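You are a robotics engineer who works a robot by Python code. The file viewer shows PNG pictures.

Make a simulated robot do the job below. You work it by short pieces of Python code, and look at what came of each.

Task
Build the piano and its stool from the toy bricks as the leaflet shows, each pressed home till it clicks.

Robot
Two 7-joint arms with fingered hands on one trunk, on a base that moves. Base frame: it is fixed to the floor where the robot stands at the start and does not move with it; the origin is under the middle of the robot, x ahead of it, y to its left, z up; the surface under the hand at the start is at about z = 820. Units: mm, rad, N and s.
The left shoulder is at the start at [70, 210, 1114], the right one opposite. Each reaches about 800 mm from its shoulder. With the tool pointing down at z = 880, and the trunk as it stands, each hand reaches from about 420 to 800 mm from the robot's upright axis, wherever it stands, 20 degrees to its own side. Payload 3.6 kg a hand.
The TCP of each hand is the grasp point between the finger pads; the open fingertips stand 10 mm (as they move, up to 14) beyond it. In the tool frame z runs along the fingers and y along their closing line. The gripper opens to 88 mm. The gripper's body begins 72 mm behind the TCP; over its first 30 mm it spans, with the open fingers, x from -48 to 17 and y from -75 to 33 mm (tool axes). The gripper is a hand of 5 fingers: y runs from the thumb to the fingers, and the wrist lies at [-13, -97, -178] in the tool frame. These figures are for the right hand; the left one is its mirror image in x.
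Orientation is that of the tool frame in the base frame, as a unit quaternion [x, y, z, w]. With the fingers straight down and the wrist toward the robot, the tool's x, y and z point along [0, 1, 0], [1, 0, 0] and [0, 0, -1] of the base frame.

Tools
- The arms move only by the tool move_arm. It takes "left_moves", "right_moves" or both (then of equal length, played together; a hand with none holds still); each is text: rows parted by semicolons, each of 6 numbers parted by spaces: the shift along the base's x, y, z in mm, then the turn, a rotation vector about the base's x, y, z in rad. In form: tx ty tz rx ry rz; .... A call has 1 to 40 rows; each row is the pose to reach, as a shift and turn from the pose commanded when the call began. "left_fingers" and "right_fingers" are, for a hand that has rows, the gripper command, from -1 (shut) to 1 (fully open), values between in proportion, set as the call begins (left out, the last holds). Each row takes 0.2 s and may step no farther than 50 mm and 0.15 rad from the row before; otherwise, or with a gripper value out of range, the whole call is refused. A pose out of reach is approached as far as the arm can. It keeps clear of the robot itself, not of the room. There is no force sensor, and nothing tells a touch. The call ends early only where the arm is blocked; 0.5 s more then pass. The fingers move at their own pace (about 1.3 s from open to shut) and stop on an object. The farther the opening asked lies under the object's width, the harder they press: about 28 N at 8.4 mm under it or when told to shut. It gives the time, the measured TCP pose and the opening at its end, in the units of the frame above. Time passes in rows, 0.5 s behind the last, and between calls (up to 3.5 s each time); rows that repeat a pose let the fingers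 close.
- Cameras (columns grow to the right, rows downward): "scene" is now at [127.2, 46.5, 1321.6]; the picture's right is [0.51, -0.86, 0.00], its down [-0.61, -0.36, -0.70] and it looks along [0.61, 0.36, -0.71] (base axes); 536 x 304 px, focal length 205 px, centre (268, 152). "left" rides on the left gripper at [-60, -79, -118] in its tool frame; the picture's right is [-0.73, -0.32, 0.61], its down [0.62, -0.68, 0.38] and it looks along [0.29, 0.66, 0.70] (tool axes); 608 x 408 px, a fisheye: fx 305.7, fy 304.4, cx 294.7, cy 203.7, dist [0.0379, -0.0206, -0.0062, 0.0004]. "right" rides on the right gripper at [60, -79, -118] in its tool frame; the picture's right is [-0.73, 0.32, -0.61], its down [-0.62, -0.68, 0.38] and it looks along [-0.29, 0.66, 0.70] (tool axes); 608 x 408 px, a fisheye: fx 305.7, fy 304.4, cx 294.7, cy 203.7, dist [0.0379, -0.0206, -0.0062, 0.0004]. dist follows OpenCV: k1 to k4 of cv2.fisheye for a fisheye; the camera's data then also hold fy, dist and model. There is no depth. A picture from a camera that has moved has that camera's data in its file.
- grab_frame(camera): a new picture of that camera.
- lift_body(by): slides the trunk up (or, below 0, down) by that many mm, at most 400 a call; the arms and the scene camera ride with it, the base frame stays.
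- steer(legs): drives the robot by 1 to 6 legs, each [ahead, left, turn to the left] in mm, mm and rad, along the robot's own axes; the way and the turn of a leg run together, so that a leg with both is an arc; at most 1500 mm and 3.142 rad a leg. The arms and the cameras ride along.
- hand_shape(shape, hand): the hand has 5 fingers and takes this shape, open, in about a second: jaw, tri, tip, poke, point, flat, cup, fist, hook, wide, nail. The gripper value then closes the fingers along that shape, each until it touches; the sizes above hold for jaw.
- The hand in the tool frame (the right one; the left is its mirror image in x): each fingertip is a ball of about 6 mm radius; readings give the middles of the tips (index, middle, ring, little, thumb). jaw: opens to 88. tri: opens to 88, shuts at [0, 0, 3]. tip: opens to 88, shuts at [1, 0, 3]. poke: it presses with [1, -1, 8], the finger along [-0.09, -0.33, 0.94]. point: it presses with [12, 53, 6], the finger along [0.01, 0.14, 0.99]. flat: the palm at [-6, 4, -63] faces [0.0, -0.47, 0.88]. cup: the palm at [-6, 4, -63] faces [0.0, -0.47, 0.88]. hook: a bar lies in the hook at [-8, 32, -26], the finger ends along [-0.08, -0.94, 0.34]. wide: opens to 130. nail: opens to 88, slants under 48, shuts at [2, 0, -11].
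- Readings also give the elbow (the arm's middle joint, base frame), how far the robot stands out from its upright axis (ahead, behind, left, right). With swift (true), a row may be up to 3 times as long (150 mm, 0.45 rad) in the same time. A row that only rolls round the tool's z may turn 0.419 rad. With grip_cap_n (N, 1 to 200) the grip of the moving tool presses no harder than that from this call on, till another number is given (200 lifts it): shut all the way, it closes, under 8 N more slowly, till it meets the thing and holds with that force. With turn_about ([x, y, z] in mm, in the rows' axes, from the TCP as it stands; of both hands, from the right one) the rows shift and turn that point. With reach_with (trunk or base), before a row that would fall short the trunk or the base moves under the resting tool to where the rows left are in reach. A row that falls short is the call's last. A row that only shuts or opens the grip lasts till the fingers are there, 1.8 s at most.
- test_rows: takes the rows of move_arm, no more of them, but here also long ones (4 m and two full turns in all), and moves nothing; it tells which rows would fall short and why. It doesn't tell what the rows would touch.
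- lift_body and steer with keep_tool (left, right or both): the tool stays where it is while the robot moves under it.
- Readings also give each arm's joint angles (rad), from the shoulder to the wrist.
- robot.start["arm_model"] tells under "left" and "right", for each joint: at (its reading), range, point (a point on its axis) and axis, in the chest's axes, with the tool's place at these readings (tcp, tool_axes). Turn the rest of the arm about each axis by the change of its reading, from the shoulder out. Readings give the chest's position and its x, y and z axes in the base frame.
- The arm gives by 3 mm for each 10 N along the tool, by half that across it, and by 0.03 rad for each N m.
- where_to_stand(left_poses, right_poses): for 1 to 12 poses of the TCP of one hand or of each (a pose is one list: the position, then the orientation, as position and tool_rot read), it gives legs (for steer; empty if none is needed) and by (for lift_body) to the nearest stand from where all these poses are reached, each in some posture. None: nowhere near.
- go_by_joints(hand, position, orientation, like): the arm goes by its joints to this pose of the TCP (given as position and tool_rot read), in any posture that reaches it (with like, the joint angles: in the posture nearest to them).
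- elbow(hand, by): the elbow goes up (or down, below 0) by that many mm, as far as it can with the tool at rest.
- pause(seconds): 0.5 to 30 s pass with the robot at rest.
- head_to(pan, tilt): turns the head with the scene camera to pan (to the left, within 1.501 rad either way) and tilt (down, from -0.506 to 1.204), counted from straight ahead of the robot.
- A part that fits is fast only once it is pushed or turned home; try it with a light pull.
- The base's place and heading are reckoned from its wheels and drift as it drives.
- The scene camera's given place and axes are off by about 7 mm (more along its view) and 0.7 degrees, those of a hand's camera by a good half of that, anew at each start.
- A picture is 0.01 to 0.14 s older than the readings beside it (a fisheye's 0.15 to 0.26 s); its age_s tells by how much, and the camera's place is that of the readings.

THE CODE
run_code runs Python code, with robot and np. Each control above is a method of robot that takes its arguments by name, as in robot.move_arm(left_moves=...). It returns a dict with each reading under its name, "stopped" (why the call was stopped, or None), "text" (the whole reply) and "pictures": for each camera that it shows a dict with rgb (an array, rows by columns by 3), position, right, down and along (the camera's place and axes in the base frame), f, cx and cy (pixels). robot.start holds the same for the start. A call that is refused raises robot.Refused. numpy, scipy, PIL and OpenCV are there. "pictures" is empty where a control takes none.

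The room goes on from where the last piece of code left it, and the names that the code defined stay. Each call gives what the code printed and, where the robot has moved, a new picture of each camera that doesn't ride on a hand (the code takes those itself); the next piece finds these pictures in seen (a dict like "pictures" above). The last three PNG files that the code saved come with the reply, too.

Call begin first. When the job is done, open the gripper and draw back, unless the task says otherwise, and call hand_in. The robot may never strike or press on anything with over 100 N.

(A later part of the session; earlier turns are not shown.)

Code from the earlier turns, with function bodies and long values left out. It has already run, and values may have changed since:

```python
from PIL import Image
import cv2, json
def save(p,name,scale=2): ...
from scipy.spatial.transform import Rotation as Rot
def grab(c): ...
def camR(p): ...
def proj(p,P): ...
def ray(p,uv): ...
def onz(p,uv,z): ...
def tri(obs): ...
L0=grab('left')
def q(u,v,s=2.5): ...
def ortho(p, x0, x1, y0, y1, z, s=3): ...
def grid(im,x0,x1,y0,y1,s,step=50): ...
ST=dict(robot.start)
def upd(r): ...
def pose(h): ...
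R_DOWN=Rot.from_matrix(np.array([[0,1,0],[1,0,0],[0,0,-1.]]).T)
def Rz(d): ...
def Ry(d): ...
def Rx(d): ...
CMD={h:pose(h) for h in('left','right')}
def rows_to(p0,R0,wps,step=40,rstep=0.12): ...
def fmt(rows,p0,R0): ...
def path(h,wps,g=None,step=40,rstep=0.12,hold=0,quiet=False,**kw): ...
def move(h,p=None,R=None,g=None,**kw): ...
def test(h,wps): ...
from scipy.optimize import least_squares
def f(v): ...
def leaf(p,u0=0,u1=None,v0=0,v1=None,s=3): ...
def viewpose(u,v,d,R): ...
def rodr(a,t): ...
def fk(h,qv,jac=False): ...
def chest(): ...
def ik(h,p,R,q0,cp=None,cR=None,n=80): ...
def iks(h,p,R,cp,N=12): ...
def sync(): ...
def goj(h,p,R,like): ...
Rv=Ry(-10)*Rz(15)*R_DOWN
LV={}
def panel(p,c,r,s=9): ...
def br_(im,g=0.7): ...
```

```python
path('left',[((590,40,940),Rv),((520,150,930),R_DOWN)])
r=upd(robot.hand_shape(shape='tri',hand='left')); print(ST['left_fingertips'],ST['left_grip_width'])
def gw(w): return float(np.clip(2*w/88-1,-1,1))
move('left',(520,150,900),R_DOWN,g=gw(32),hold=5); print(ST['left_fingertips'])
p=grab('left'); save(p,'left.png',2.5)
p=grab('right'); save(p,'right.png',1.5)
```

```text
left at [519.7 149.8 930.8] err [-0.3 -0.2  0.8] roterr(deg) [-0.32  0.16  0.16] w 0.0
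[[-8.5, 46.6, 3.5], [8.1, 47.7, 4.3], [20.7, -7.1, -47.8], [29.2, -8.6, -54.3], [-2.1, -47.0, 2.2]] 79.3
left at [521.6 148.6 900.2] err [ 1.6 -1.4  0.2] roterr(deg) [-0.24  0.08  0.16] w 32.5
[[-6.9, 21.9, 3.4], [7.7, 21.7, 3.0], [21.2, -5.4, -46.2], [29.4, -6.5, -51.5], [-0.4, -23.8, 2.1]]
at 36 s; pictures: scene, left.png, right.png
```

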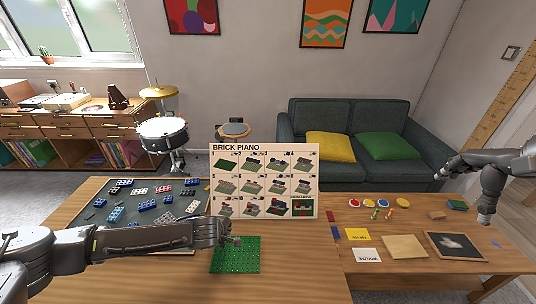

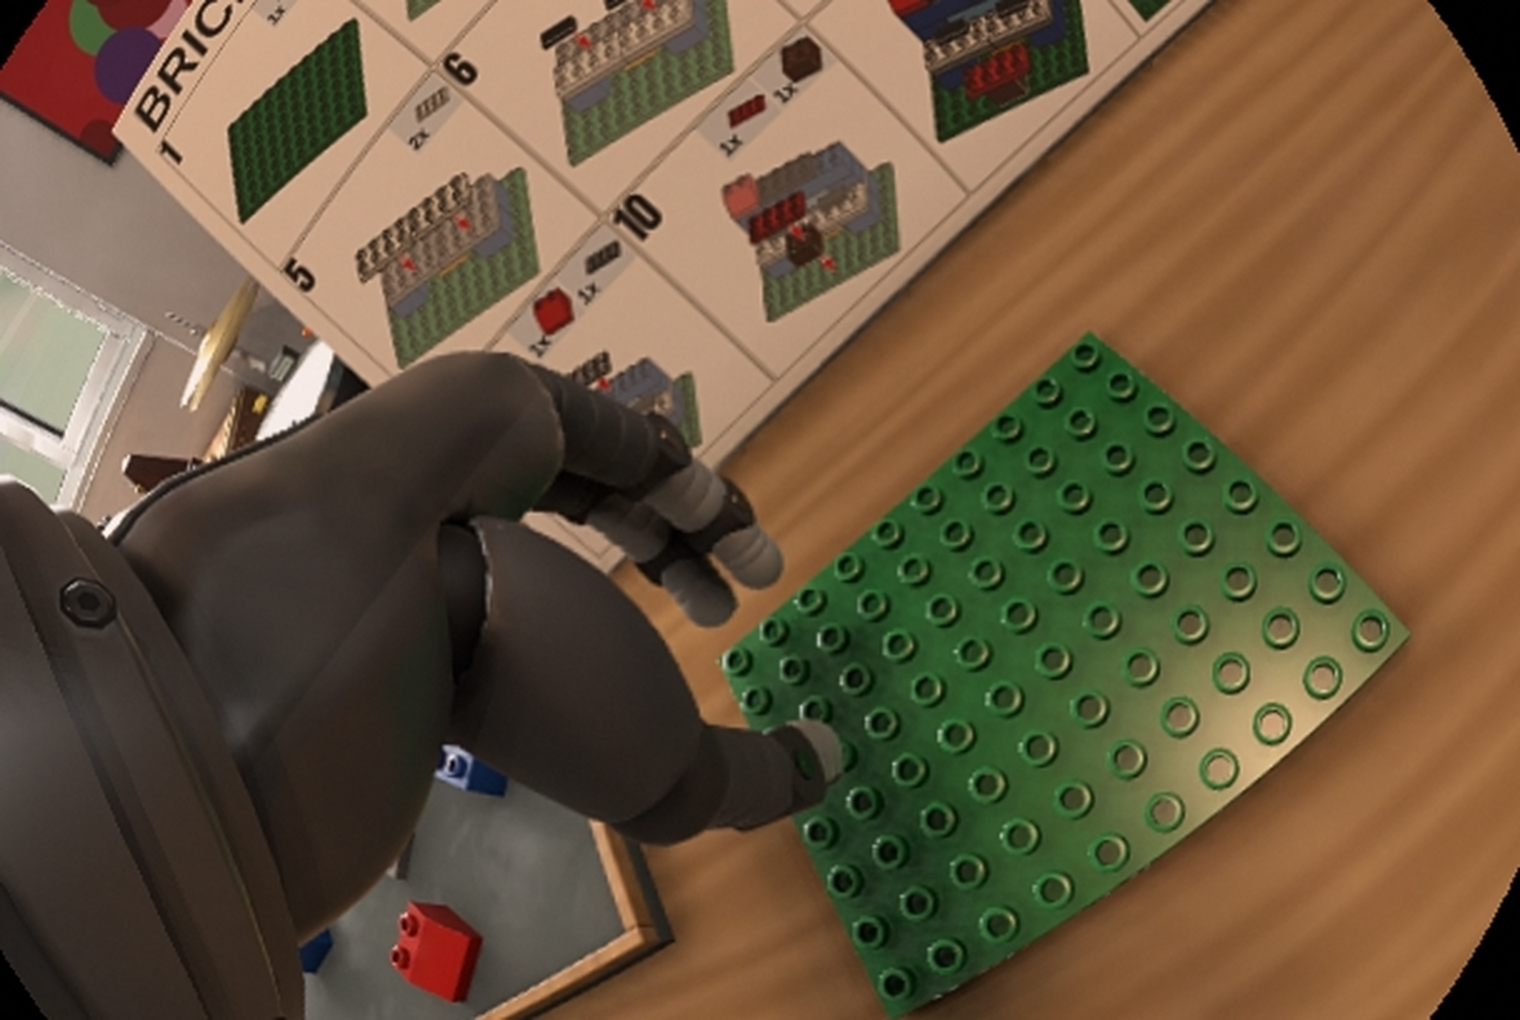

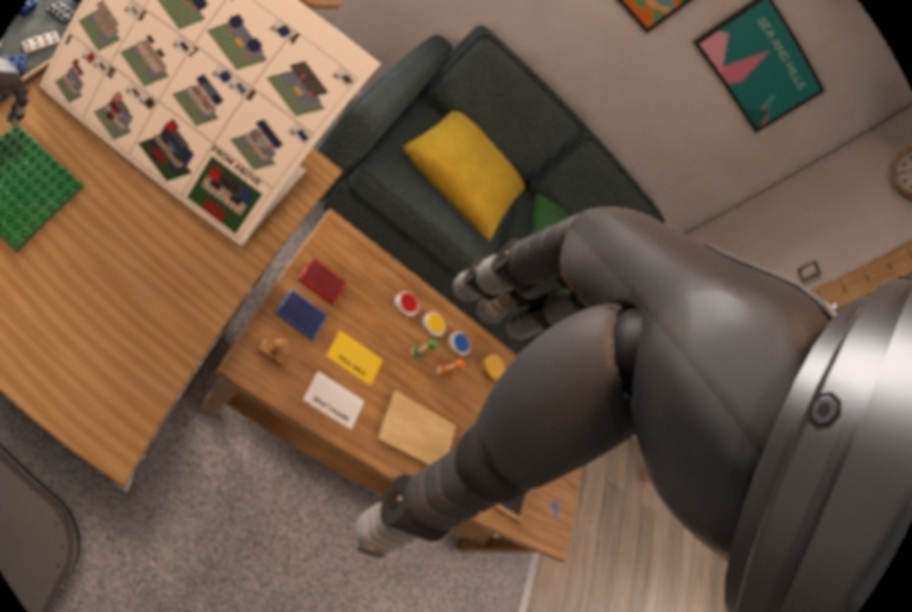

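```python
def shot(h='left'):
    r=robot.grab_frame(camera=h); p=dict(r['pictures'][h]); 
    if h in('left','right'):
        p['tp'],p['tR']=pose(h); p['cmd']=CMD[h]; p['tips']=np.array(ST[h+'_fingertips']); p['h']=h
    return p
r=robot.grab_frame(camera='left'); print(r.keys())
CAL=[shot()]
for P_,R_ in [((520,190,880),R_DOWN),((560,150,880),Rz(20)*R_DOWN),((560,120,880),Rz(-30)*R_DOWN),((550,80,880),Rz(-60)*R_DOWN),((550,60,880),Rz(-90)*R_DOWN),((550,70,940),Rz(-75)*R_DOWN),((560,130,930),Rz(-40)*Ry(15)*R_DOWN),((540,160,900),Rx(15)*R_DOWN),((540,160,900),Rx(-15)*R_DOWN),((560,170,900),Ry(-15)*R_DOWN),((520,170,960),R_DOWN)]:
    t=test('left',[(P_,R_)]).split('\n')[0]
    if 'every' not in t: print(P_,t); continue
    move('left',P_,R_,hold=2); CAL.append(shot()); print(ST['left_joint angles'])
def mosaic(ims,n=3):
    ims=[np.asarray(i).astype(np.uint8) for i in ims]
    while len(ims)%n: ims.append(ims[0]*0)
    return np.vstack([np.hstack(ims[i:i+n]) for i in range(0,len(ims),n)])
Image.fromarray(mosaic([p['rgb'] for p in CAL])).save('o0.png')
for p in CAL:
    print(p['tR'].inv().apply(p['position']-p['tp']),(p['tR'].inv()*Rot.from_matrix(camR(p))).as_rotvec(degrees=True))
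```

```text
dict_keys(['stopped', 'text', 'taken', 'pictures'])
left at [520.8 190.  878.9] err [ 0.8  0.  -1.1] roterr(deg) [-0.24  0.08  0.16] w 32.9
[1.084, 0.859, -1.667, 1.81, 0.447, -0.97, 1.379]
left at [560.7 150.9 878.1] err [ 0.7  0.9 -1.9] roterr(deg) [-0.12  0.23 -0.05] w 33.0
[1.08, 0.6, -1.597, 1.606, 0.468, -1.258, 1.623]
left at [559.9 118.3 879.9] err [-0.1 -1.7 -0.1] roterr(deg) [0.2  0.11 0.  ] w 33.0
[1.241, 0.675, -1.805, 1.56, 0.805, -0.604, 0.784]
left at [550.2  78.7 879.7] err [ 0.2 -1.3 -0.3] roterr(deg) [-0.17  0.19 -0.09] w 33.0
[1.347, 0.567, -1.944, 1.408, 1.658, -0.421, -0.304]
left at [550.8  58.6 881.3] err [ 0.8 -1.4  1.3] roterr(deg) [ 0.11  0.11 -0.11] w 33.0
[1.208, 0.438, -1.676, 1.108, 2.023, -0.845, -1.197]
left at [549.6  70.9 941.4] err [-0.4  0.9  1.4] roterr(deg) [ 0.11  0.01 -0.05] w 33.0
[1.379, 0.588, -1.787, 1.417, 1.876, -0.675, -0.7]
left at [559.  129.3 930.5] err [-1.  -0.7  0.5] roterr(deg) [-0.11 -0.09  0.14] w 33.0
[1.562, 0.56, -2.063, 1.461, 1.51, -0.696, 0.267]
left at [540.1 160.7 899.6] err [ 0.1  0.7 -0.4] roterr(deg) [ 0.19 -0.08 -0.01] w 33.0
[1.491, 0.543, -2.14, 1.74, 0.599, -1.154, 1.578]
left at [540.9 160.4 901.8] err [0.9 0.4 1.8] roterr(deg) [0.06 0.17 0.06] w 33.0
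[1.395, 0.824, -2.021, 1.763, 0.525, -0.625, 1.684]
left at [560.1 169.8 900.4] err [ 0.1 -0.2  0.4] roterr(deg) [-0.    0.05 -0.  ] w 33.0
[1.297, 0.754, -1.99, 1.789, 0.105, -0.967, 1.815]
left at [520.9 170.5 961.9] err [0.9 0.5 1.9] roterr(deg) [-0.    0.32  0.16] w 33.0
[1.532, 0.827, -2.004, 1.963, 0.644, -1.018, 1.536]
[ -61.18  -78.74 -118.23] [ -39.3   -45.57 -136.08]
[ -60.48  -80.34 -119.53] [ -39.32  -45.44 -136.06]
[ -61.12  -80.02 -119.01] [ -39.62  -45.63 -136.09]
[ -59.36  -79.63 -117.54] [ -39.54  -45.41 -136.11]
[ -59.1   -79.16 -119.31] [ -39.35  -45.68 -136.06]
[ -61.09  -79.61 -117.02] [ -39.53  -45.54 -136.16]
[ -61.07  -76.47 -118.36] [ -39.4   -45.62 -136.05]
[ -60.66  -77.55 -118.24] [ -39.17  -45.63 -136.09]
[ -60.71  -80.54 -119.92] [ -39.39  -45.57 -136.22]
[ -59.38  -79.41 -117.32] [ -39.2   -45.76 -136.12]
[ -61.2   -79.91 -118.95] [ -39.39  -45.7  -136.03]
[ -60.67  -80.34 -117.05] [ -39.23  -45.68 -136.08]
at 53 s; pictures: scene, o0.png
```

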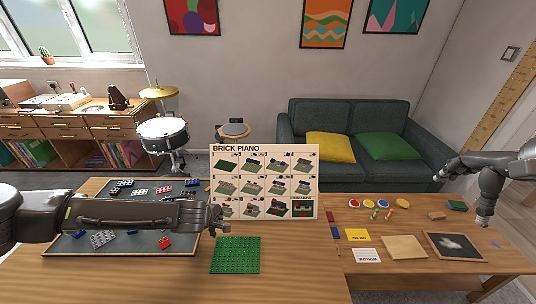

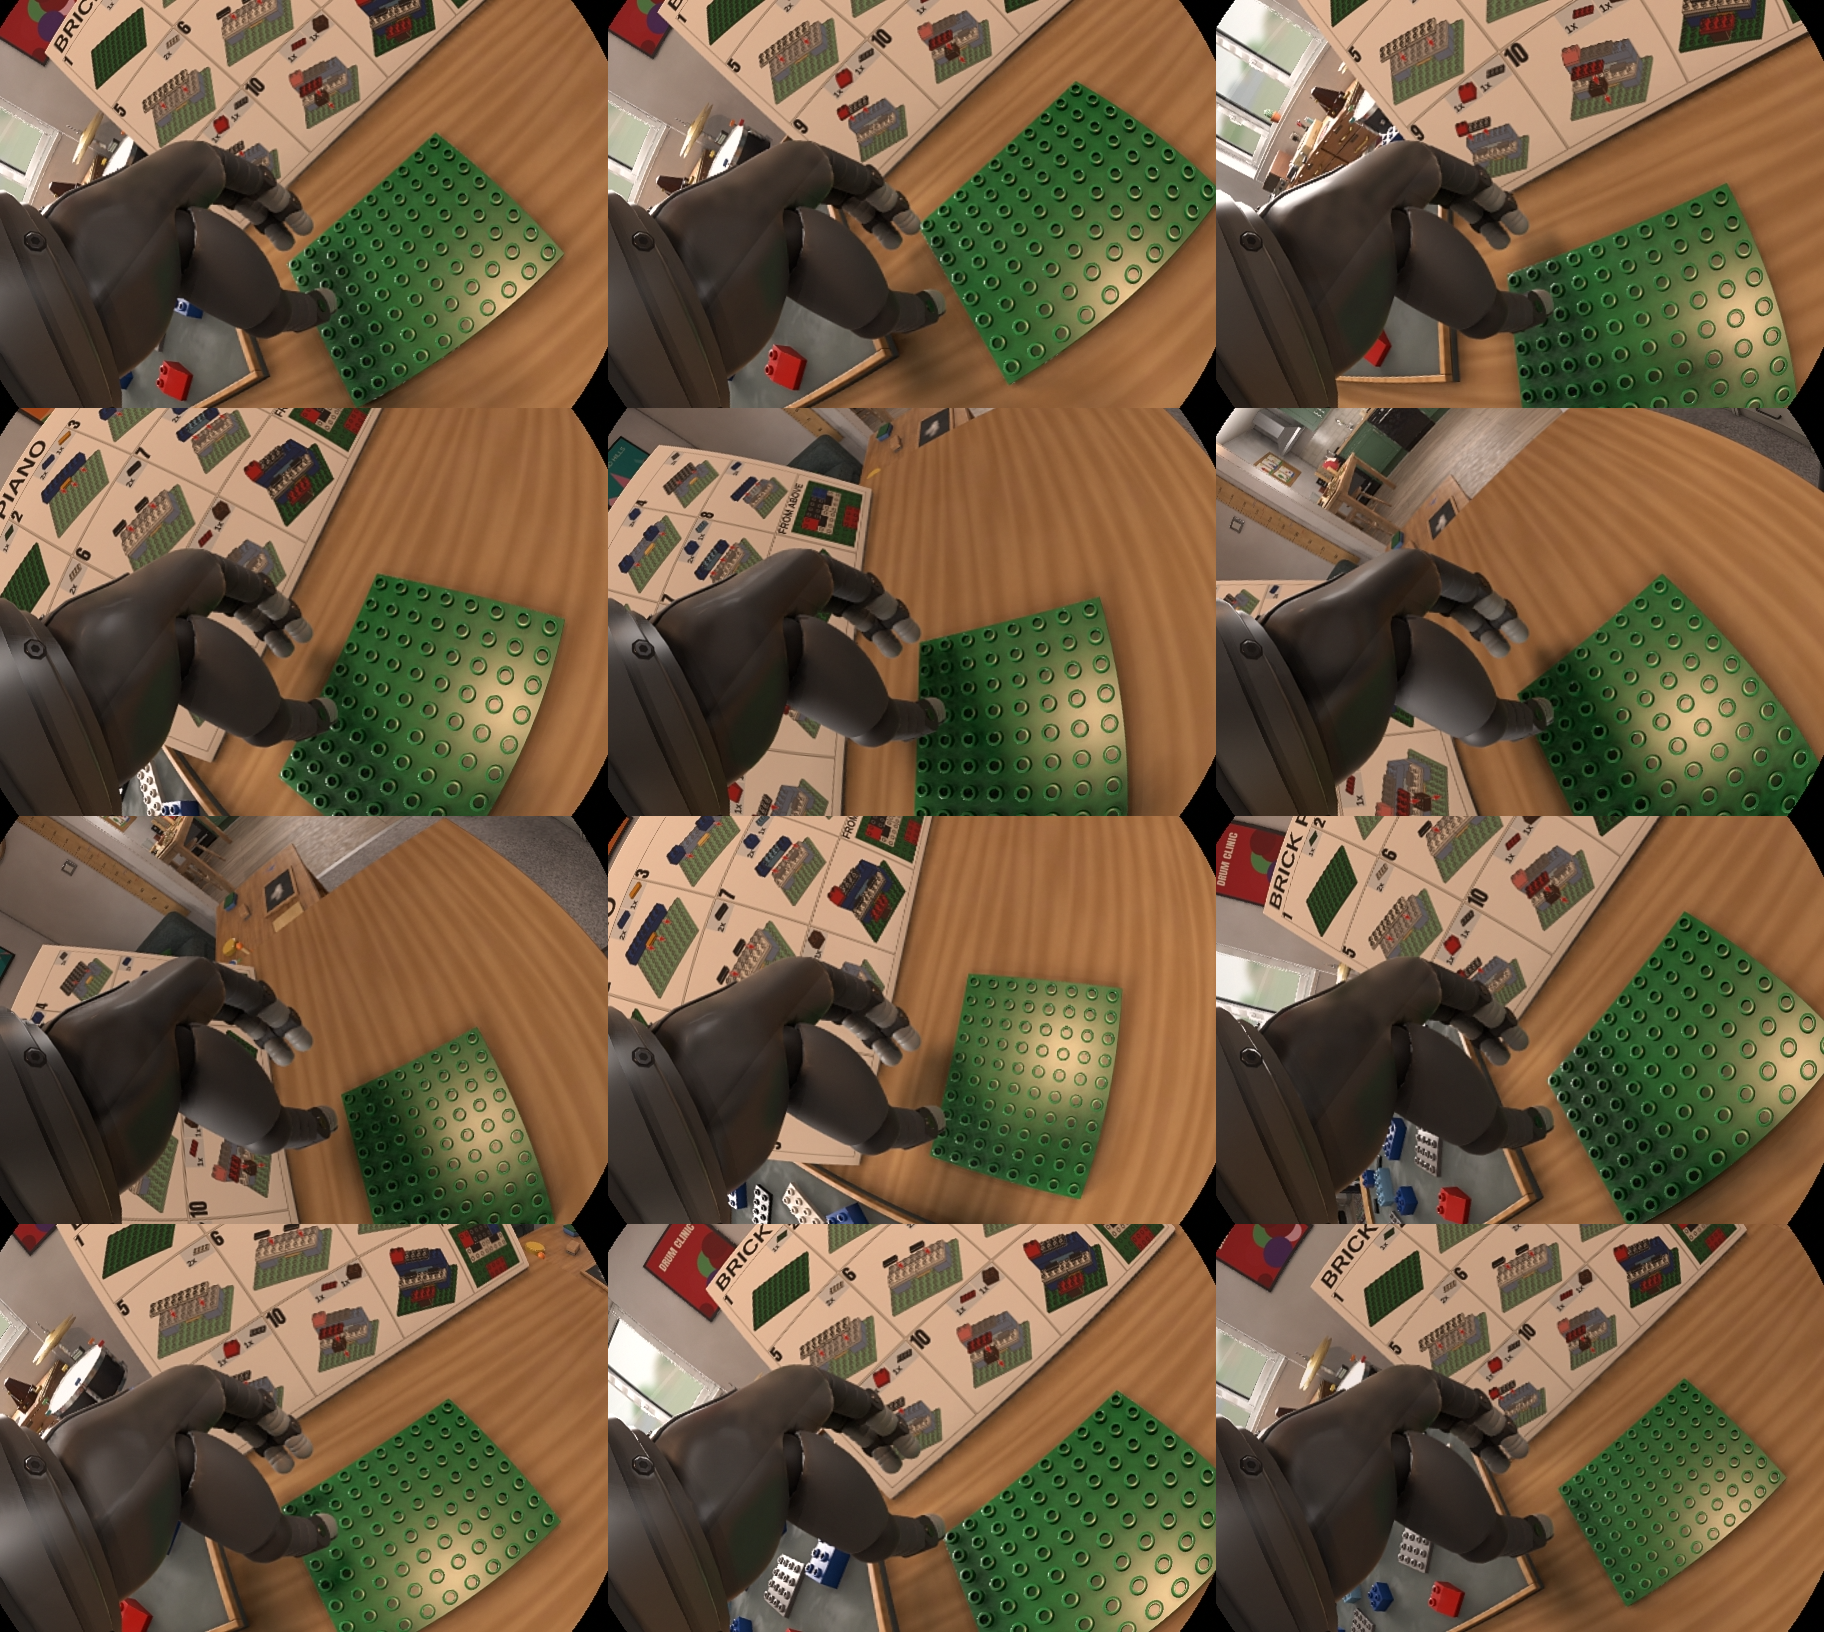

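```python
from scipy.ndimage import map_coordinates, gaussian_filter
from scipy.optimize import minimize
def TT(p,R):
    T=np.eye(4); T[:3,:3]=R.as_matrix() if isinstance(R,Rot) else R; T[:3,3]=p; return T
def Tv(v): return TT(v[:3],Rot.from_rotvec(v[3:6]))
def vT(T): return np.r_[T[:3,3],Rot.from_matrix(T[:3,:3]).as_rotvec()]
def sT(T): return '%s rot %s'%(np.round(T[:3,3],2),np.round(Rot.from_matrix(T[:3,:3]).as_euler('xyz',degrees=True),2))
inv=np.linalg.inv
def ap(T,P): return np.asarray(P,float)@T[:3,:3].T+T[:3,3]
def Tcam(p): return TT(p['position'],camR(p))
def pc(p,X):
    X=np.asarray(X,float); sh=X.shape[:-1]; X=X.reshape(-1,3)
    if p.get('model')=='fisheye':
        r=np.hypot(X[:,0],X[:,1]); th=np.arctan2(r,X[:,2]); k=p['dist']
        s=th*(1+k[0]*th**2+k[1]*th**4+k[2]*th**6+k[3]*th**8)/np.maximum(r,1e-9)
        uv=np.stack([p['f']*X[:,0]*s+p['cx'],p['fy']*X[:,1]*s+p['cy']],1); uv[th>1.4]=-1000
    else:
        uv=np.stack([p['f']*X[:,0]/X[:,2]+p['cx'],p['f']*X[:,1]/X[:,2]+p['cy']],1)
    return uv.reshape(sh+(2,))
def pnp(p,P,uv,T0):
    s=least_squares(lambda v:(pc(p,ap(T0@Tv(v),P))-uv).ravel(),np.zeros(6),x_scale=[1,1,1,.01,.01,.01])
    return T0@Tv(s.x),s.fun
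def orthoT(p,T,x0,x1,y0,y1,z,s=8):
    xs=x1-(np.arange(int((x1-x0)*s))+.5)/s; ys=y1-(np.arange(int((y1-y0)*s))+.5)/s
    X,Y=np.meshgrid(xs,ys,indexing='ij')
    uv=pc(p,ap(T,np.stack([X,Y,np.full_like(X,z)],-1))).astype(np.float32)
    return cv2.remap(np.asarray(p['rgb']).astype(np.uint8),uv[...,0],uv[...,1],cv2.INTER_CUBIC)
def stud(c,r,z=0): return np.array([(r-3.5)*16,(4.5-c)*16,z])
p=CAL[0]
TB0=TT([511,114,830],Rz(2.5))
P=np.array([stud(9,7,3.4),stud(9,0,3.4),stud(0,0,3.4),stud(0,7,3.4)]); uv=np.array([q(1086,354),q(1371,629),q(895,985),q(737,661)])
T,res=pnp(p,P,uv,inv(Tcam(p))@TB0); print(res,sT(Tcam(p)@T))
TB0=Tcam(p)@T
im=orthoT(p,T,-70,70,-86,86,3.4,8)
for c in range(10):
    for r in range(8):
        s_=stud(c,r); 
        if (c+r)%2: 
            for rad in(4.8,3.2): cv2.circle(im,(int((86-s_[1])*8),int((70-s_[0])*8)),int(rad*8),(255,0,255),1)
Image.fromarray(br_(im)).save('o0.png')
```

```text
[-0.21  0.13  0.2   0.05  0.   -0.09  0.01 -0.08] [517.31 113.49 826.82] rot [-0.19  0.13  3.06]
at 53 s; pictures: o0.png
```

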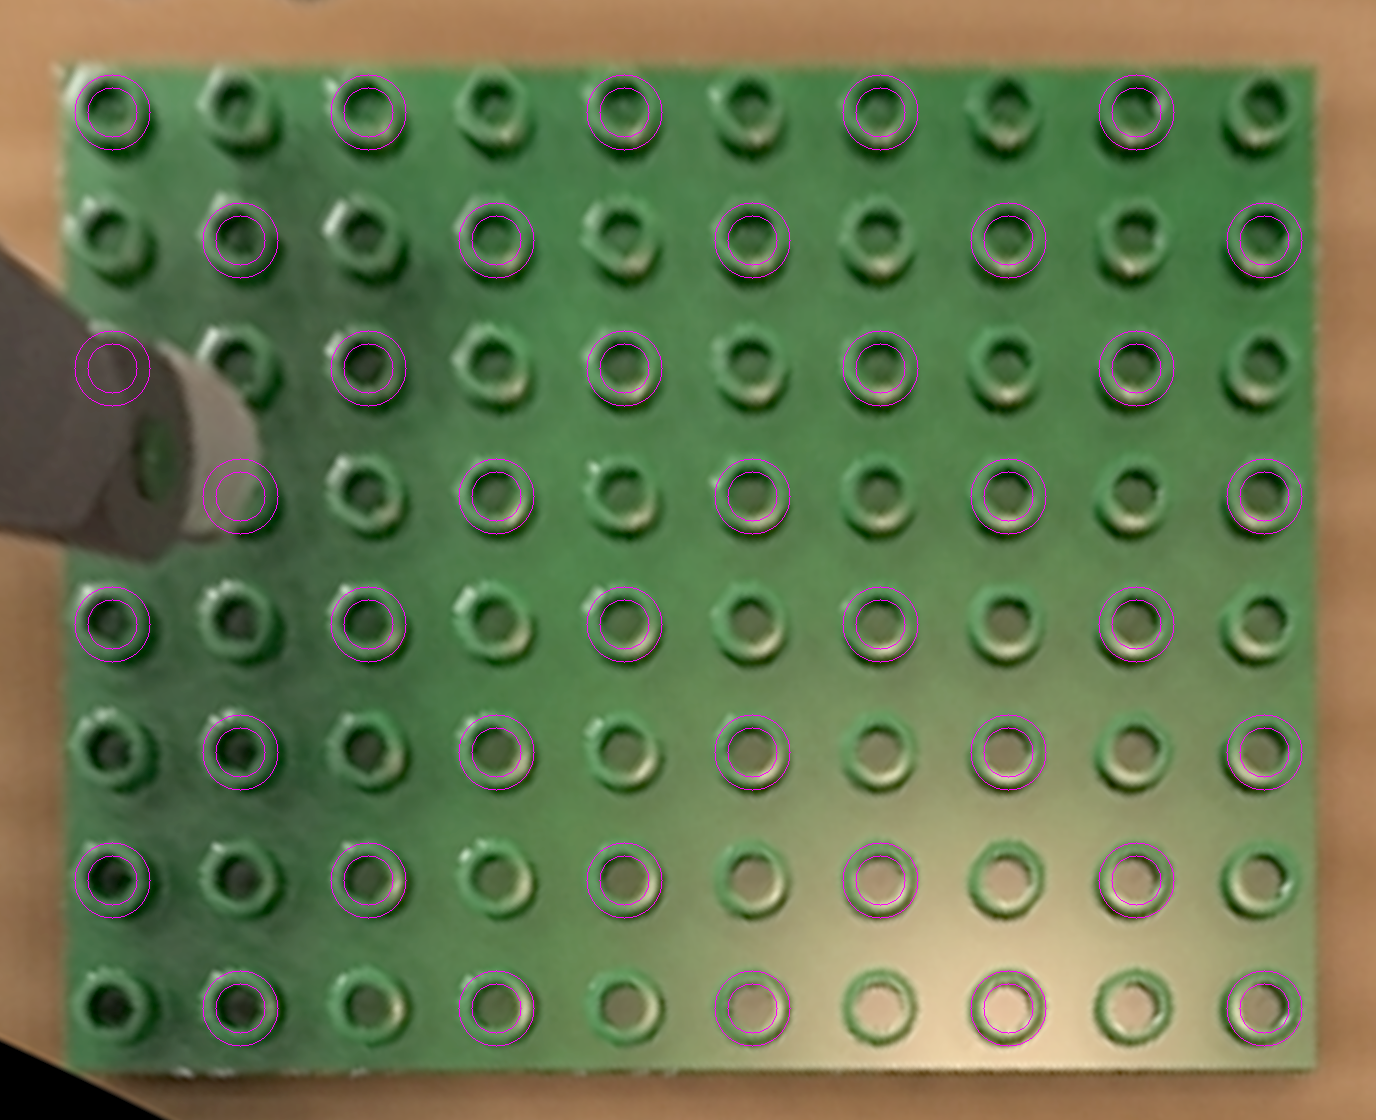

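```python
G=dict(ro=4.7,hs=4.4,gap=0.1,hb=19.2,hp=6.4)
class Part:
    # frame: origin at centre of bottom face; nx studs along X, ny along Y
    def __init__(s,nx,ny,h,T=None,studs=True,slope=False,name=''):
        s.nx,s.ny,s.h,s.T,s.slope,s.name=nx,ny,h,np.eye(4) if T is None else T,slope,name
        s.st=[((i-(nx-1)/2)*16,(j-(ny-1)/2)*16) for i in range(nx) for j in range(ny)] if studs else []
        if slope: s.st=[(8,-8),(8,8)]
    def at(s,T):
        import copy; o=copy.copy(s); o.T=T; return o
    def half(s): return s.nx*8-G['gap'],s.ny*8-G['gap']
    def planes(s):
        a,b=s.half(); N=[[1,0,0,a],[-1,0,0,a],[0,1,0,b],[0,-1,0,b],[0,0,1,s.h],[0,0,-1,0]]
        if s.slope:
            n=np.array([-(s.h-G.get('lip',3.4)),0,a]); n/=np.linalg.norm(n); N.append(list(n)+[n[2]*s.h])
        return np.array(N,float)
    def segs(s):
        a,b=s.half(); h=s.h
        prof=[(-a,0),(a,0),(a,h),(-a,h)] if not s.slope else [(-a,0),(a,0),(a,h),(0,h),(-a,G.get('lip',3.4))]
        E=[]
        for i,(x,z) in enumerate(prof):
            x2,z2=prof[(i+1)%len(prof)]
            E.append(((x,-b,z),(x,b,z)))
            for y in(-b,b): E.append(((x,y,z),(x2,y,z2)))
        return np.array(E,float)
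    def samples(s,cam,ds=1.5,studs=True):
        c=ap(inv(s.T),cam); P=[];D=[];K=[]
        for A,B in s.segs():
            L=np.linalg.norm(B-A); n=max(2,int((L-1.5)/ds)); t=(0.75+(L-1.5)*(np.arange(n)+.5)/n)/L
            P.append(A+t[:,None]*(B-A)); D.append(np.tile((B-A)/L,(n,1))); K+=[0]*n
        if studs:
            an=np.radians(np.arange(-78,79,19.5))
            for x,y in s.st:
                a0=np.arctan2(c[1]-y,c[0]-x)
                for off,z,k in((0,s.h,1),(np.pi,s.h+G['hs'],2)):
                    a=a0+off+an
                    P.append(np.stack([x+G['ro']*np.cos(a),y+G['ro']*np.sin(a),np.full(len(a),z)],1)); D.append(np.stack([-np.sin(a),np.cos(a),0*a],1)); K+=[k]*len(a)
        P=np.vstack(P);D=np.vstack(D)
        return ap(s.T,P),D@s.T[:3,:3].T,np.array(K)
    def hides(s,P,cam,m=-0.05,studs=True):
        Ti=inv(s.T); Q=ap(Ti,P); c=ap(Ti,cam); d=c-Q; N=s.planes()
        den=d@N[:,:3].T; num=(N[:,3]+m)-Q@N[:,:3].T
        with np.errstate(all='ignore'): t=num/den
        t0=np.max(np.where(den<0,t,0),1).clip(0); t1=np.min(np.where(den>0,t,1),1)
        H=t0<t1
        if studs and s.st:
            S=np.array(s.st); 
            with np.errstate(all='ignore'):
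                ta=(s.h-Q[:,2])/d[:,2]; tb=(s.h+G['hs']+m-Q[:,2])/d[:,2]
            lo=np.minimum(ta,tb).clip(0); hi=np.maximum(ta,tb).clip(max=1)
            w=S[None]-Q[:,None,:2]; dd=d[:,None,:2]
            tt=np.clip((w*dd).sum(2)/(dd**2).sum(2),lo[:,None],hi[:,None])
            H|=((np.linalg.norm(w-tt[...,None]*dd,axis=2)<G['ro']+m).any(1))&(lo<hi)
        return H
def prep(p,sig=0.6):
    if 'F' not in p:
        im=np.asarray(p['rgb']).astype(np.float32); im=np.sqrt(im+8)*16
        p['F']=[gaussian_filter(im[...,k],sig) for k in range(3)]
    return p['F']
def vis_samples(p,parts,T,occ=(),mask=None,studs=True,ds=1.5):
    cam=inv(T)[:3,3]; out=[o.samples(cam,ds,studs) for o in parts]
    P=np.vstack([o[0] for o in out]);D=np.vstack([o[1] for o in out]);K=np.concatenate([o[2] for o in out])
    ok=np.ones(len(P),bool)
    for o in parts: ok[ok]&=~o.hides(P[ok],cam)
    Pc=ap(T,P)
    for o in occ: ok[ok]&=~o.hides(Pc[ok],np.zeros(3),m=1.2)   # occ given in camera frame
    uv=pc(p,Pc); H,W=p['rgb'].shape[:2]
    ok&=(uv[:,0]>5)&(uv[:,0]<W-6)&(uv[:,1]>5)&(uv[:,1]<H-6)&(np.hypot(uv[:,0]-p['cx'],uv[:,1]-p['cy'])<310)
    if mask is not None:
        ui=np.clip(np.round(uv).astype(int),0,[W-1,H-1]); ok&=mask[ui[:,1],ui[:,0]]==0
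    return P[ok],D[ok],K[ok]
def measure(p,P,D,T,w):
    F=prep(p); Pc=ap(T,P); uv=pc(p,Pc); t=pc(p,ap(T,P+0.1*D))-uv; t/=np.linalg.norm(t,axis=1)[:,None]+1e-12
    n=np.stack([-t[:,1],t[:,0]],1); s=np.arange(-w-1,w+1.01,0.25)
    prof=0
    for k in(-0.8,0,0.8):
        xy=uv[:,None]+s[None,:,None]*n[:,None]+k*t[:,None]
        prof=prof+np.stack([map_coordinates(f,[xy[...,1],xy[...,0]],order=1) for f in F],-1)/3
    g=np.linalg.norm(prof[:,4:]-prof[:,:-4],axis=2); ss=s[2:-2]
    g=gaussian_filter(g,(0,1.0))
    pk=np.zeros_like(g,bool); pk[:,1:-1]=(g[:,1:-1]>=g[:,2:])&(g[:,1:-1]>g[:,:-2])
    sc=np.where(pk,np.sqrt(g)*np.exp(-ss**2/(2*(w*0.8)**2)),0); i=sc.argmax(1).clip(1,len(ss)-2); a=np.arange(len(P))
    g0,g1,g2=g[a,i-1],g[a,i],g[a,i+1]; off=ss[i]+0.25*np.clip(0.5*(g0-g2)/(g0-2*g1+g2-1e-9),-.5,.5)
    wt=np.clip((g1-2.5)/10,0,1)*(sc.max(1)>0)
    return uv+off[:,None]*n,n,wt,off
def fitpose(p,parts,T0,occ=(),mask=None,ws=(5,4,3,2,1.5,1.5),studs=True,prior=None,sw=1.0,verbose=False):
    # prior: (Tp, sigmas[6]) in the model frame
    T=T0.copy()
    for w in ws:
        P,D,K=vis_samples(p,parts,T,occ,mask,studs)
        e,n,wt,off=measure(p,P,D,T,w); wt=wt*np.where(K>0,sw,1); c=max(0.35,w/5)
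        for it in range(4):
            r=((pc(p,ap(T,P))-e)*n).sum(1); W=wt/(1+(r/c)**2)
            J=np.stack([((pc(p,ap(T@Tv(np.eye(6)[k]*d),P))-e)*n).sum(1)/d-r/d for k,d in enumerate([1e-2]*3+[1e-4]*3)],1)
            A=J.T@(J*W[:,None])/1.0; b=J.T@(W*r)/1.0
            A0=A.copy()
            if prior is not None:
                rp=vT(inv(prior[0])@T); Wp=1/np.array(prior[1],float)**2; A=A+np.diag(Wp); b=b+Wp*rp
            T=T@Tv(-np.linalg.solve(A+np.diag([1e-3]*3+[1]*3),b))
    r=((pc(p,ap(T,P))-e)*n).sum(1)
    info=dict(n=len(P),inl=float((wt*(np.abs(r)<0.6)).sum()/max(1,len(P))),rms=float(np.sqrt((W*r*r).sum()/W.sum())),sd=np.sqrt(np.diag(inv(A+1e-9*np.eye(6))))*[1,1,1,57.3,57.3,57.3],P=P,r=r,wt=wt,K=K,n2=n,e=e,A=A0)
    return T,info
def overlay(p,items,box=None,s=4,g=0.7,mask=None):
    im=br_(np.asarray(p['rgb']),g); H,W=im.shape[:2]
    if box is None: box=(0,0,W,H)
    x0,y0,x1,y1=[int(v) for v in box]; x0=max(x0,0);y0=max(y0,0);x1=min(x1,W);y1=min(y1,H)
    if mask is not None:
        im=im.copy(); im[mask>0]=(im[mask>0]*0.7+np.array([60,0,0])).astype(np.uint8)
    im=cv2.resize(im[y0:y1,x0:x1],None,fx=s,fy=s,interpolation=cv2.INTER_CUBIC)
    for uv,col in items:
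        for u,v in uv:
            cv2.circle(im,(int(round(((u-x0+.5)*s-.5)*16)),int(round(((v-y0+.5)*s-.5)*16))),16,col,-1,cv2.LINE_AA,4)
    return im
def polymask(pts,s=2.5,dil=3):
    m=np.zeros((408,608),np.uint8); cv2.fillPoly(m,[np.round(np.array(pts)/s).astype(np.int32)],1)
    return cv2.dilate(m,np.ones((2*dil+1,2*dil+1),np.uint8))
M_TRI=polymask([(0,470),(120,540),(180,480),(440,355),(510,350),(660,415),(700,460),(745,490),(785,560),(770,590),(738,590),(735,615),(705,628),(680,615),(700,725),(820,718),(843,745),(835,790),(790,820),(700,830),(660,845),(570,825),(450,740),(400,850),(305,940),(305,1020),(0,1020)])
BASE=Part(8,10,6.4,TT([0,0,-6.4],np.eye(3)),name='base')
FIT=[]
for p in CAL:
    T=inv(Tcam(p))@TB0
    T,inf=fitpose(p,[BASE],T,mask=M_TRI,studs=False,ws=(12,9,6,4,3,2),prior=(T,[3,3,3,.01,.01,.01]))
    T,inf=fitpose(p,[BASE],T,mask=M_TRI,ws=(3,2,2,1.5,1.5))
    FIT.append((T,inf)); print(sT(Tcam(p)@T),inf['n'],round(inf['inl'],2),round(inf['rms'],2),inf['sd'])
p=CAL[1];T,inf=FIT[1]
Image.fromarray(overlay(p,[(pc(p,ap(T,inf['P'])),(255,0,255))],(290,70,608,400),4)).save('o0.png')
```

```text
[517.69 113.64 826.52] rot [ 0.19 -0.4   3.19] 1821 0.77 0.26 [0.04 0.04 0.1  0.11 0.11 0.04]
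[515.47 114.12 827.25] rot [ 0.02 -0.42  3.17] 1865 0.74 0.28 [0.04 0.03 0.08 0.08 0.09 0.03]
[517.41 113.74 825.44] rot [ 0.36 -0.18  3.4 ] 1268 0.83 0.24 [0.04 0.03 0.11 0.11 0.15 0.03]
[514.9  117.27 825.94] rot [ 0.14 -0.21  2.42] 1459 0.83 0.25 [0.04 0.03 0.09 0.1  0.12 0.03]
[516.53 117.69 826.66] rot [-0.1  -0.17  3.  ] 1187 0.82 0.25 [0.05 0.04 0.14 0.14 0.13 0.04]
[517.83 118.19 826.47] rot [-0.17 -0.12  2.23] 1219 0.82 0.23 [0.03 0.04 0.13 0.14 0.13 0.04]
[516.64 117.39 827.93] rot [-0.16 -0.16  3.44] 1394 0.8 0.24 [0.05 0.05 0.19 0.19 0.17 0.05]
[516.44 115.88 826.97] rot [ 0.08 -0.12  3.06] 1773 0.78 0.27 [0.04 0.05 0.12 0.15 0.17 0.04]
[514.54 115.2  826.94] rot [ 0.35 -0.43  3.28] 1737 0.85 0.24 [0.03 0.03 0.08 0.08 0.1  0.03]
[517.39 114.57 826.67] rot [-0.24 -0.38  3.24] 1592 0.77 0.25 [0.04 0.04 0.12 0.12 0.13 0.04]
[519.51 113.76 822.29] rot [ 0.14 -0.65  3.01] 1365 0.34 0.42 [0.09 0.07 0.19 0.12 0.17 0.07]
[516.14 114.58 826.56] rot [ 0.11 -0.28  3.07] 1929 0.69 0.3 [0.05 0.05 0.15 0.15 0.15 0.04]
at 53 s; pictures: o0.png
```

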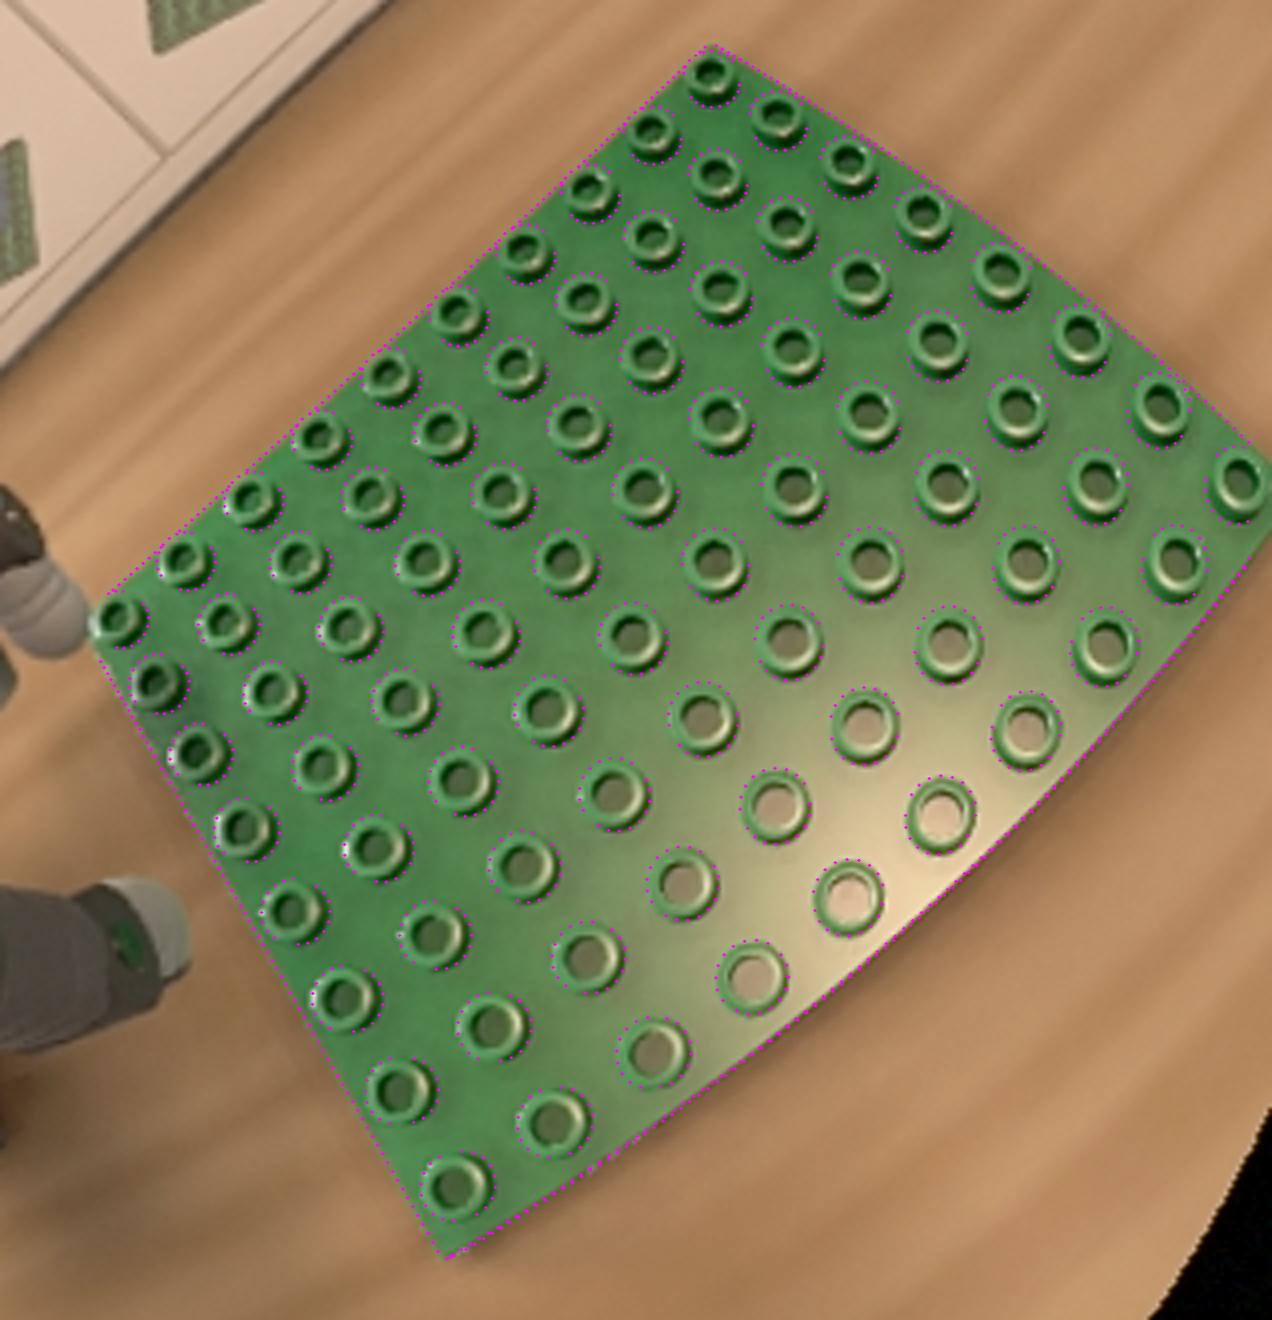

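```python
def fit_base(p,T,parts=None,mask=None,occ=(),tries=((0,0,0),)):
    parts=parts or [BASE]; best=None
    for d in tries:
        T1=T@TT(d,np.eye(3))
        T1,inf=fitpose(p,parts,T1,mask=mask,occ=occ,ws=(5,4,3,2,1.5,1.5),prior=(T,[3,3,3,.02,.02,.02]))
        if best is None or inf['inl']>best[1]['inl']: best=(T1,inf)
    return best
TB0=TT([516.5,114.5,826.6],Rz(3.1))
FIT[10]=fit_base(CAL[10],inv(Tcam(CAL[10]))@TB0,mask=M_TRI); print(FIT[10][1]['inl'])
for ro in(4.6,4.7,4.8,4.9):
  for hs in(3.4,3.9,4.4,4.8):
    G.update(ro=ro,hs=hs); o=[fitpose(CAL[i],[BASE],FIT[i][0],mask=M_TRI,ws=(2,1.5))[1] for i in(1,3,8)]
    print(ro,hs,np.round(np.mean([x['inl'] for x in o]),3),np.round(np.mean([x['rms'] for x in o]),3),end=' | ')
  print()
```

```text
0.8279618932819941
4.6 3.4 0.669 0.326 | 4.6 3.9 0.739 0.289 | 4.6 4.4 0.777 0.26 | 4.6 4.8 0.808 0.257 | 
4.7 3.4 0.742 0.287 | 4.7 3.9 0.778 0.256 | 4.7 4.4 0.805 0.253 | 4.7 4.8 0.818 0.27 | 
4.8 3.4 0.768 0.259 | 4.8 3.9 0.778 0.254 | 4.8 4.4 0.786 0.281 | 4.8 4.8 0.756 0.305 | 
4.9 3.4 0.76 0.266 | 4.9 3.9 0.749 0.291 | 4.9 4.4 0.711 0.328 | 4.9 4.8 0.639 0.348 |
at 53 s; pictures: none, as the robot has not moved
```

```python
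G.update(ro=4.7,hs=4.5)
FIT=[fitpose(p,[BASE],f[0],mask=M_TRI,ws=(2,1.5,1.5)) for p,f in zip(CAL,FIT)]
X0=TT([-60,-79,-118],Rot.from_rotvec([-39.36,-45.62,-136.1],degrees=True))
srcs={'cam':[Tcam(p)@inv(X0) for p in CAL],'read':[TT(p['tp'],p['tR']) for p in CAL],'cmd':[TT(*p['cmd']) for p in CAL]}
def handeye(Ts,FIT,scale=False):
    def f(v):
        X=X0@Tv(v[:6]); B=TB0@Tv(v[6:12]); out=[]
        for Tt,(T,_) in zip(Ts,FIT):
            T=T.copy()
            if scale: T[:3,3]*=1+v[12]
            e=vT(inv(Tt)@(B@inv(T)@inv(X))); out.append(np.r_[Tt[:3,:3]@e[:3],Tt[:3,:3]@e[3:]*57.3*3])
        return np.concatenate(out)
    s=least_squares(f,np.zeros(13 if scale else 12),x_scale='jac'); return X0@Tv(s.x[:6]),TB0@Tv(s.x[6:12]),s.fun.reshape(-1,6)/[1,1,1,3,3,3],s.x[12:]
for k,Ts in srcs.items():
    X,B,res,sc=handeye(Ts,FIT); print(k,sT(X),'|',sT(inv(X0)@X),'|',sT(B),res.std(0))
    print('  scale',handeye(Ts,FIT,True)[3])
    if k!='read':print(res)
```

```text
cam [ -58.95  -75.59 -117.57] rot [  28.51  -37.22 -156.38] | [-1.6  -1.5   2.84] rot [-0.54  0.02 -0.33] | [518.4  116.01 825.87] rot [ 0.13 -0.06  3.6 ] [0.81 0.48 0.71 0.18 0.18 0.35]
  scale [0.]
[[-1.26  0.81  0.25 -0.02  0.03 -0.14]
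 [ 0.52  0.14 -0.31  0.16  0.04 -0.11]
 [-0.52  0.31  1.16 -0.06 -0.17 -0.35]
 [ 0.86 -0.74  0.76 -0.1  -0.14  0.64]
 [-0.16 -0.5  -0.07  0.01 -0.09  0.06]
 [ 0.34  0.47 -0.01  0.01  0.02  0.82]
 [-0.02 -0.2  -1.46  0.02 -0.01 -0.39]
 [-0.54  0.35  0.32 -0.21 -0.12 -0.  ]
 [ 1.89 -0.61 -0.9  -0.18  0.2  -0.3 ]
 [-1.   -0.28  0.68  0.42 -0.09 -0.09]
 [-0.21  0.51 -0.64 -0.27  0.49 -0.13]
 [ 0.11 -0.25  0.2   0.06 -0.08 -0.01]]
read [ -58.15  -75.99 -120.24] rot [  28.54  -37.14 -156.09] | [-3.68 -1.76  0.96] rot [-0.34  0.2  -0.17] | [518.78 116.81 828.16] rot [ 0.03 -0.01  3.29] [0.53 0.95 0.93 0.17 0.18 0.39]
  scale [0.01]
cmd [ -58.59  -74.99 -119.55] rot [  28.38  -37.17 -155.79] | [-3.26 -2.44  1.97] rot [-0.31  0.29  0.06] | [518.97 116.67 827.05] rot [ 0.17 -0.06  3.05] [0.59 0.6  0.43 0.22 0.15 0.37]
  scale [-0.]
[[ 0.52 -0.95 -0.02 -0.23  0.06 -0.06]
 [ 0.14  0.61 -0.61  0.01  0.15 -0.05]
 [-0.56  0.5  -0.08  0.07 -0.06 -0.34]
 [ 0.48 -0.1  -0.4   0.27 -0.11  0.68]
 [ 0.8  -0.11  0.32 -0.25  0.02 -0.11]
 [ 0.74  1.06 -0.29  0.07  0.04  0.79]
 [-0.54 -0.82 -0.32  0.06 -0.07 -0.51]
 [-1.22 -0.74  0.15 -0.33 -0.26  0.02]
 [ 0.35  0.25 -0.13  0.04 -0.12 -0.27]
 [-0.25  0.45  1.05  0.38  0.03 -0.08]
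 [-0.41 -0.36 -0.17 -0.32  0.37 -0.22]
 [-0.04  0.19  0.48  0.02  0.12  0.05]]
at 53 s; pictures: none, as the robot has not moved
```

```python
XL,TB,_,_=handeye(srcs['cmd'],FIT)
HE={'left':XL}
def Tc(p): return TT(*p['cmd'])@HE[p['h']]
def calp(p):
    o=dict(p); T=Tc(p); o['position']=T[:3,3]; o['right'],o['down'],o['along']=T[:3,0],T[:3,1],T[:3,2]; return o
SV=[]
for P_,R_ in [((620,380,930),R_DOWN),((720,400,930),Ry(-10)*R_DOWN),((700,560,930),Ry(-10)*Rz(10)*R_DOWN),((600,560,930),Rz(10)*R_DOWN),((560,720,930),Rz(20)*R_DOWN),((620,720,950),Ry(-15)*Rz(20)*R_DOWN)]:
    t=test('left',[(P_,R_)]).split('\n')[0]
    if 'every' not in t: print(P_,t); continue
    move('left',P_,R_,hold=2); SV.append(shot()); print(ST['left_joint angles'],ST['chest position'])
Image.fromarray(mosaic([br_(p['rgb']) for p in SV],3)).save('o0.png')
```

```text
left at [619.4 382.1 930.5] err [-0.6  2.1  0.5] roterr(deg) [-0.08  0.08  0.08] w 33.0
[1.485, 0.927, -2.065, 1.251, 1.271, -0.433, 0.646] [3.0, 0.5, 1288.7]
left at [718.6 401.6 930.8] err [-1.4  1.6  0.8] roterr(deg) [ 0.09  0.18 -0.07] w 33.0
[1.23, 0.599, -1.66, 0.511, 1.869, -0.377, -0.243] [3.3, 0.3, 1288.7]
(700, 560, 930) left hand would fall short: row 1 (row 1: the arm is stretched; short by 121.0 mm and 0.14 rad; no clear posture reaches the last pose from here; it does with the base 71.0 mm ahead and 71.0 to the left; with reach_with the robot looks for a place from which the rows are in reach)
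left at [596.7 562.7 930.4] err [-3.3  2.7  0.4] roterr(deg) [ 0.09 -0.07 -0.02] w 33.0
[1.223, 0.997, -1.693, 0.733, 1.904, -0.513, -0.22] [2.2, 0.6, 1290.0]
(560, 720, 930) left hand would fall short: row 1 (row 1: the arm is stretched; short by 108.0 mm and 0.122 rad; no clear posture reaches the last pose from here; it does with the base 71.0 mm ahead and 71.0 to the left; with reach_with the robot looks for a place from which the rows are in reach)
(620, 720, 950) left hand would fall short: row 1 (row 1: the arm is stretched; short by 116.0 mm and 0.227 rad; no clear posture reaches the last pose from here; it does with the base 71.0 mm ahead and 71.0 to the left and the trunk moved by -150.0; with reach_with the robot looks for a place from which the rows are in reach)
at 60 s; pictures: scene, o0.png
```

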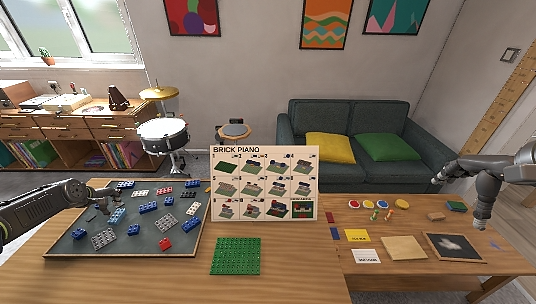

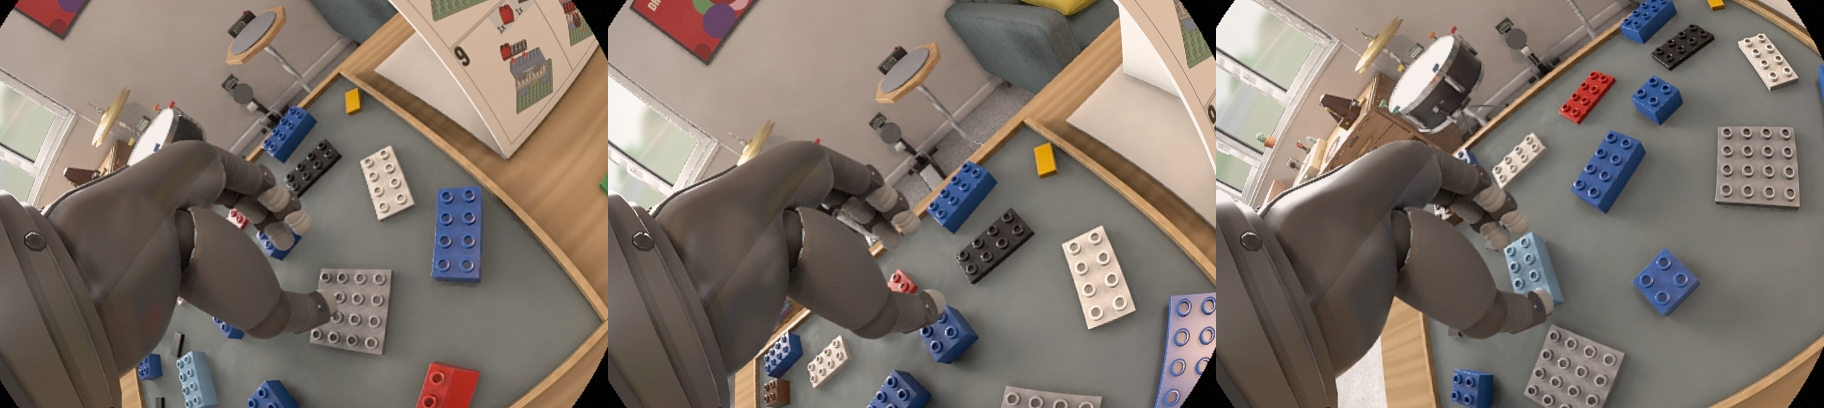

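```python
a=(480,890,250,780)
ims=[grid(br_(ortho(calp(p),*a,830,1.6)),*a,1.6) for p in (SV[0],SV[1],SV[2])]
Image.fromarray(mosaic(ims+[grid(br_(ortho(L0,*a,830,1.6)),*a,1.6)],2)).save('o0.png')
```

```text
at 60 s; pictures: o0.png
```

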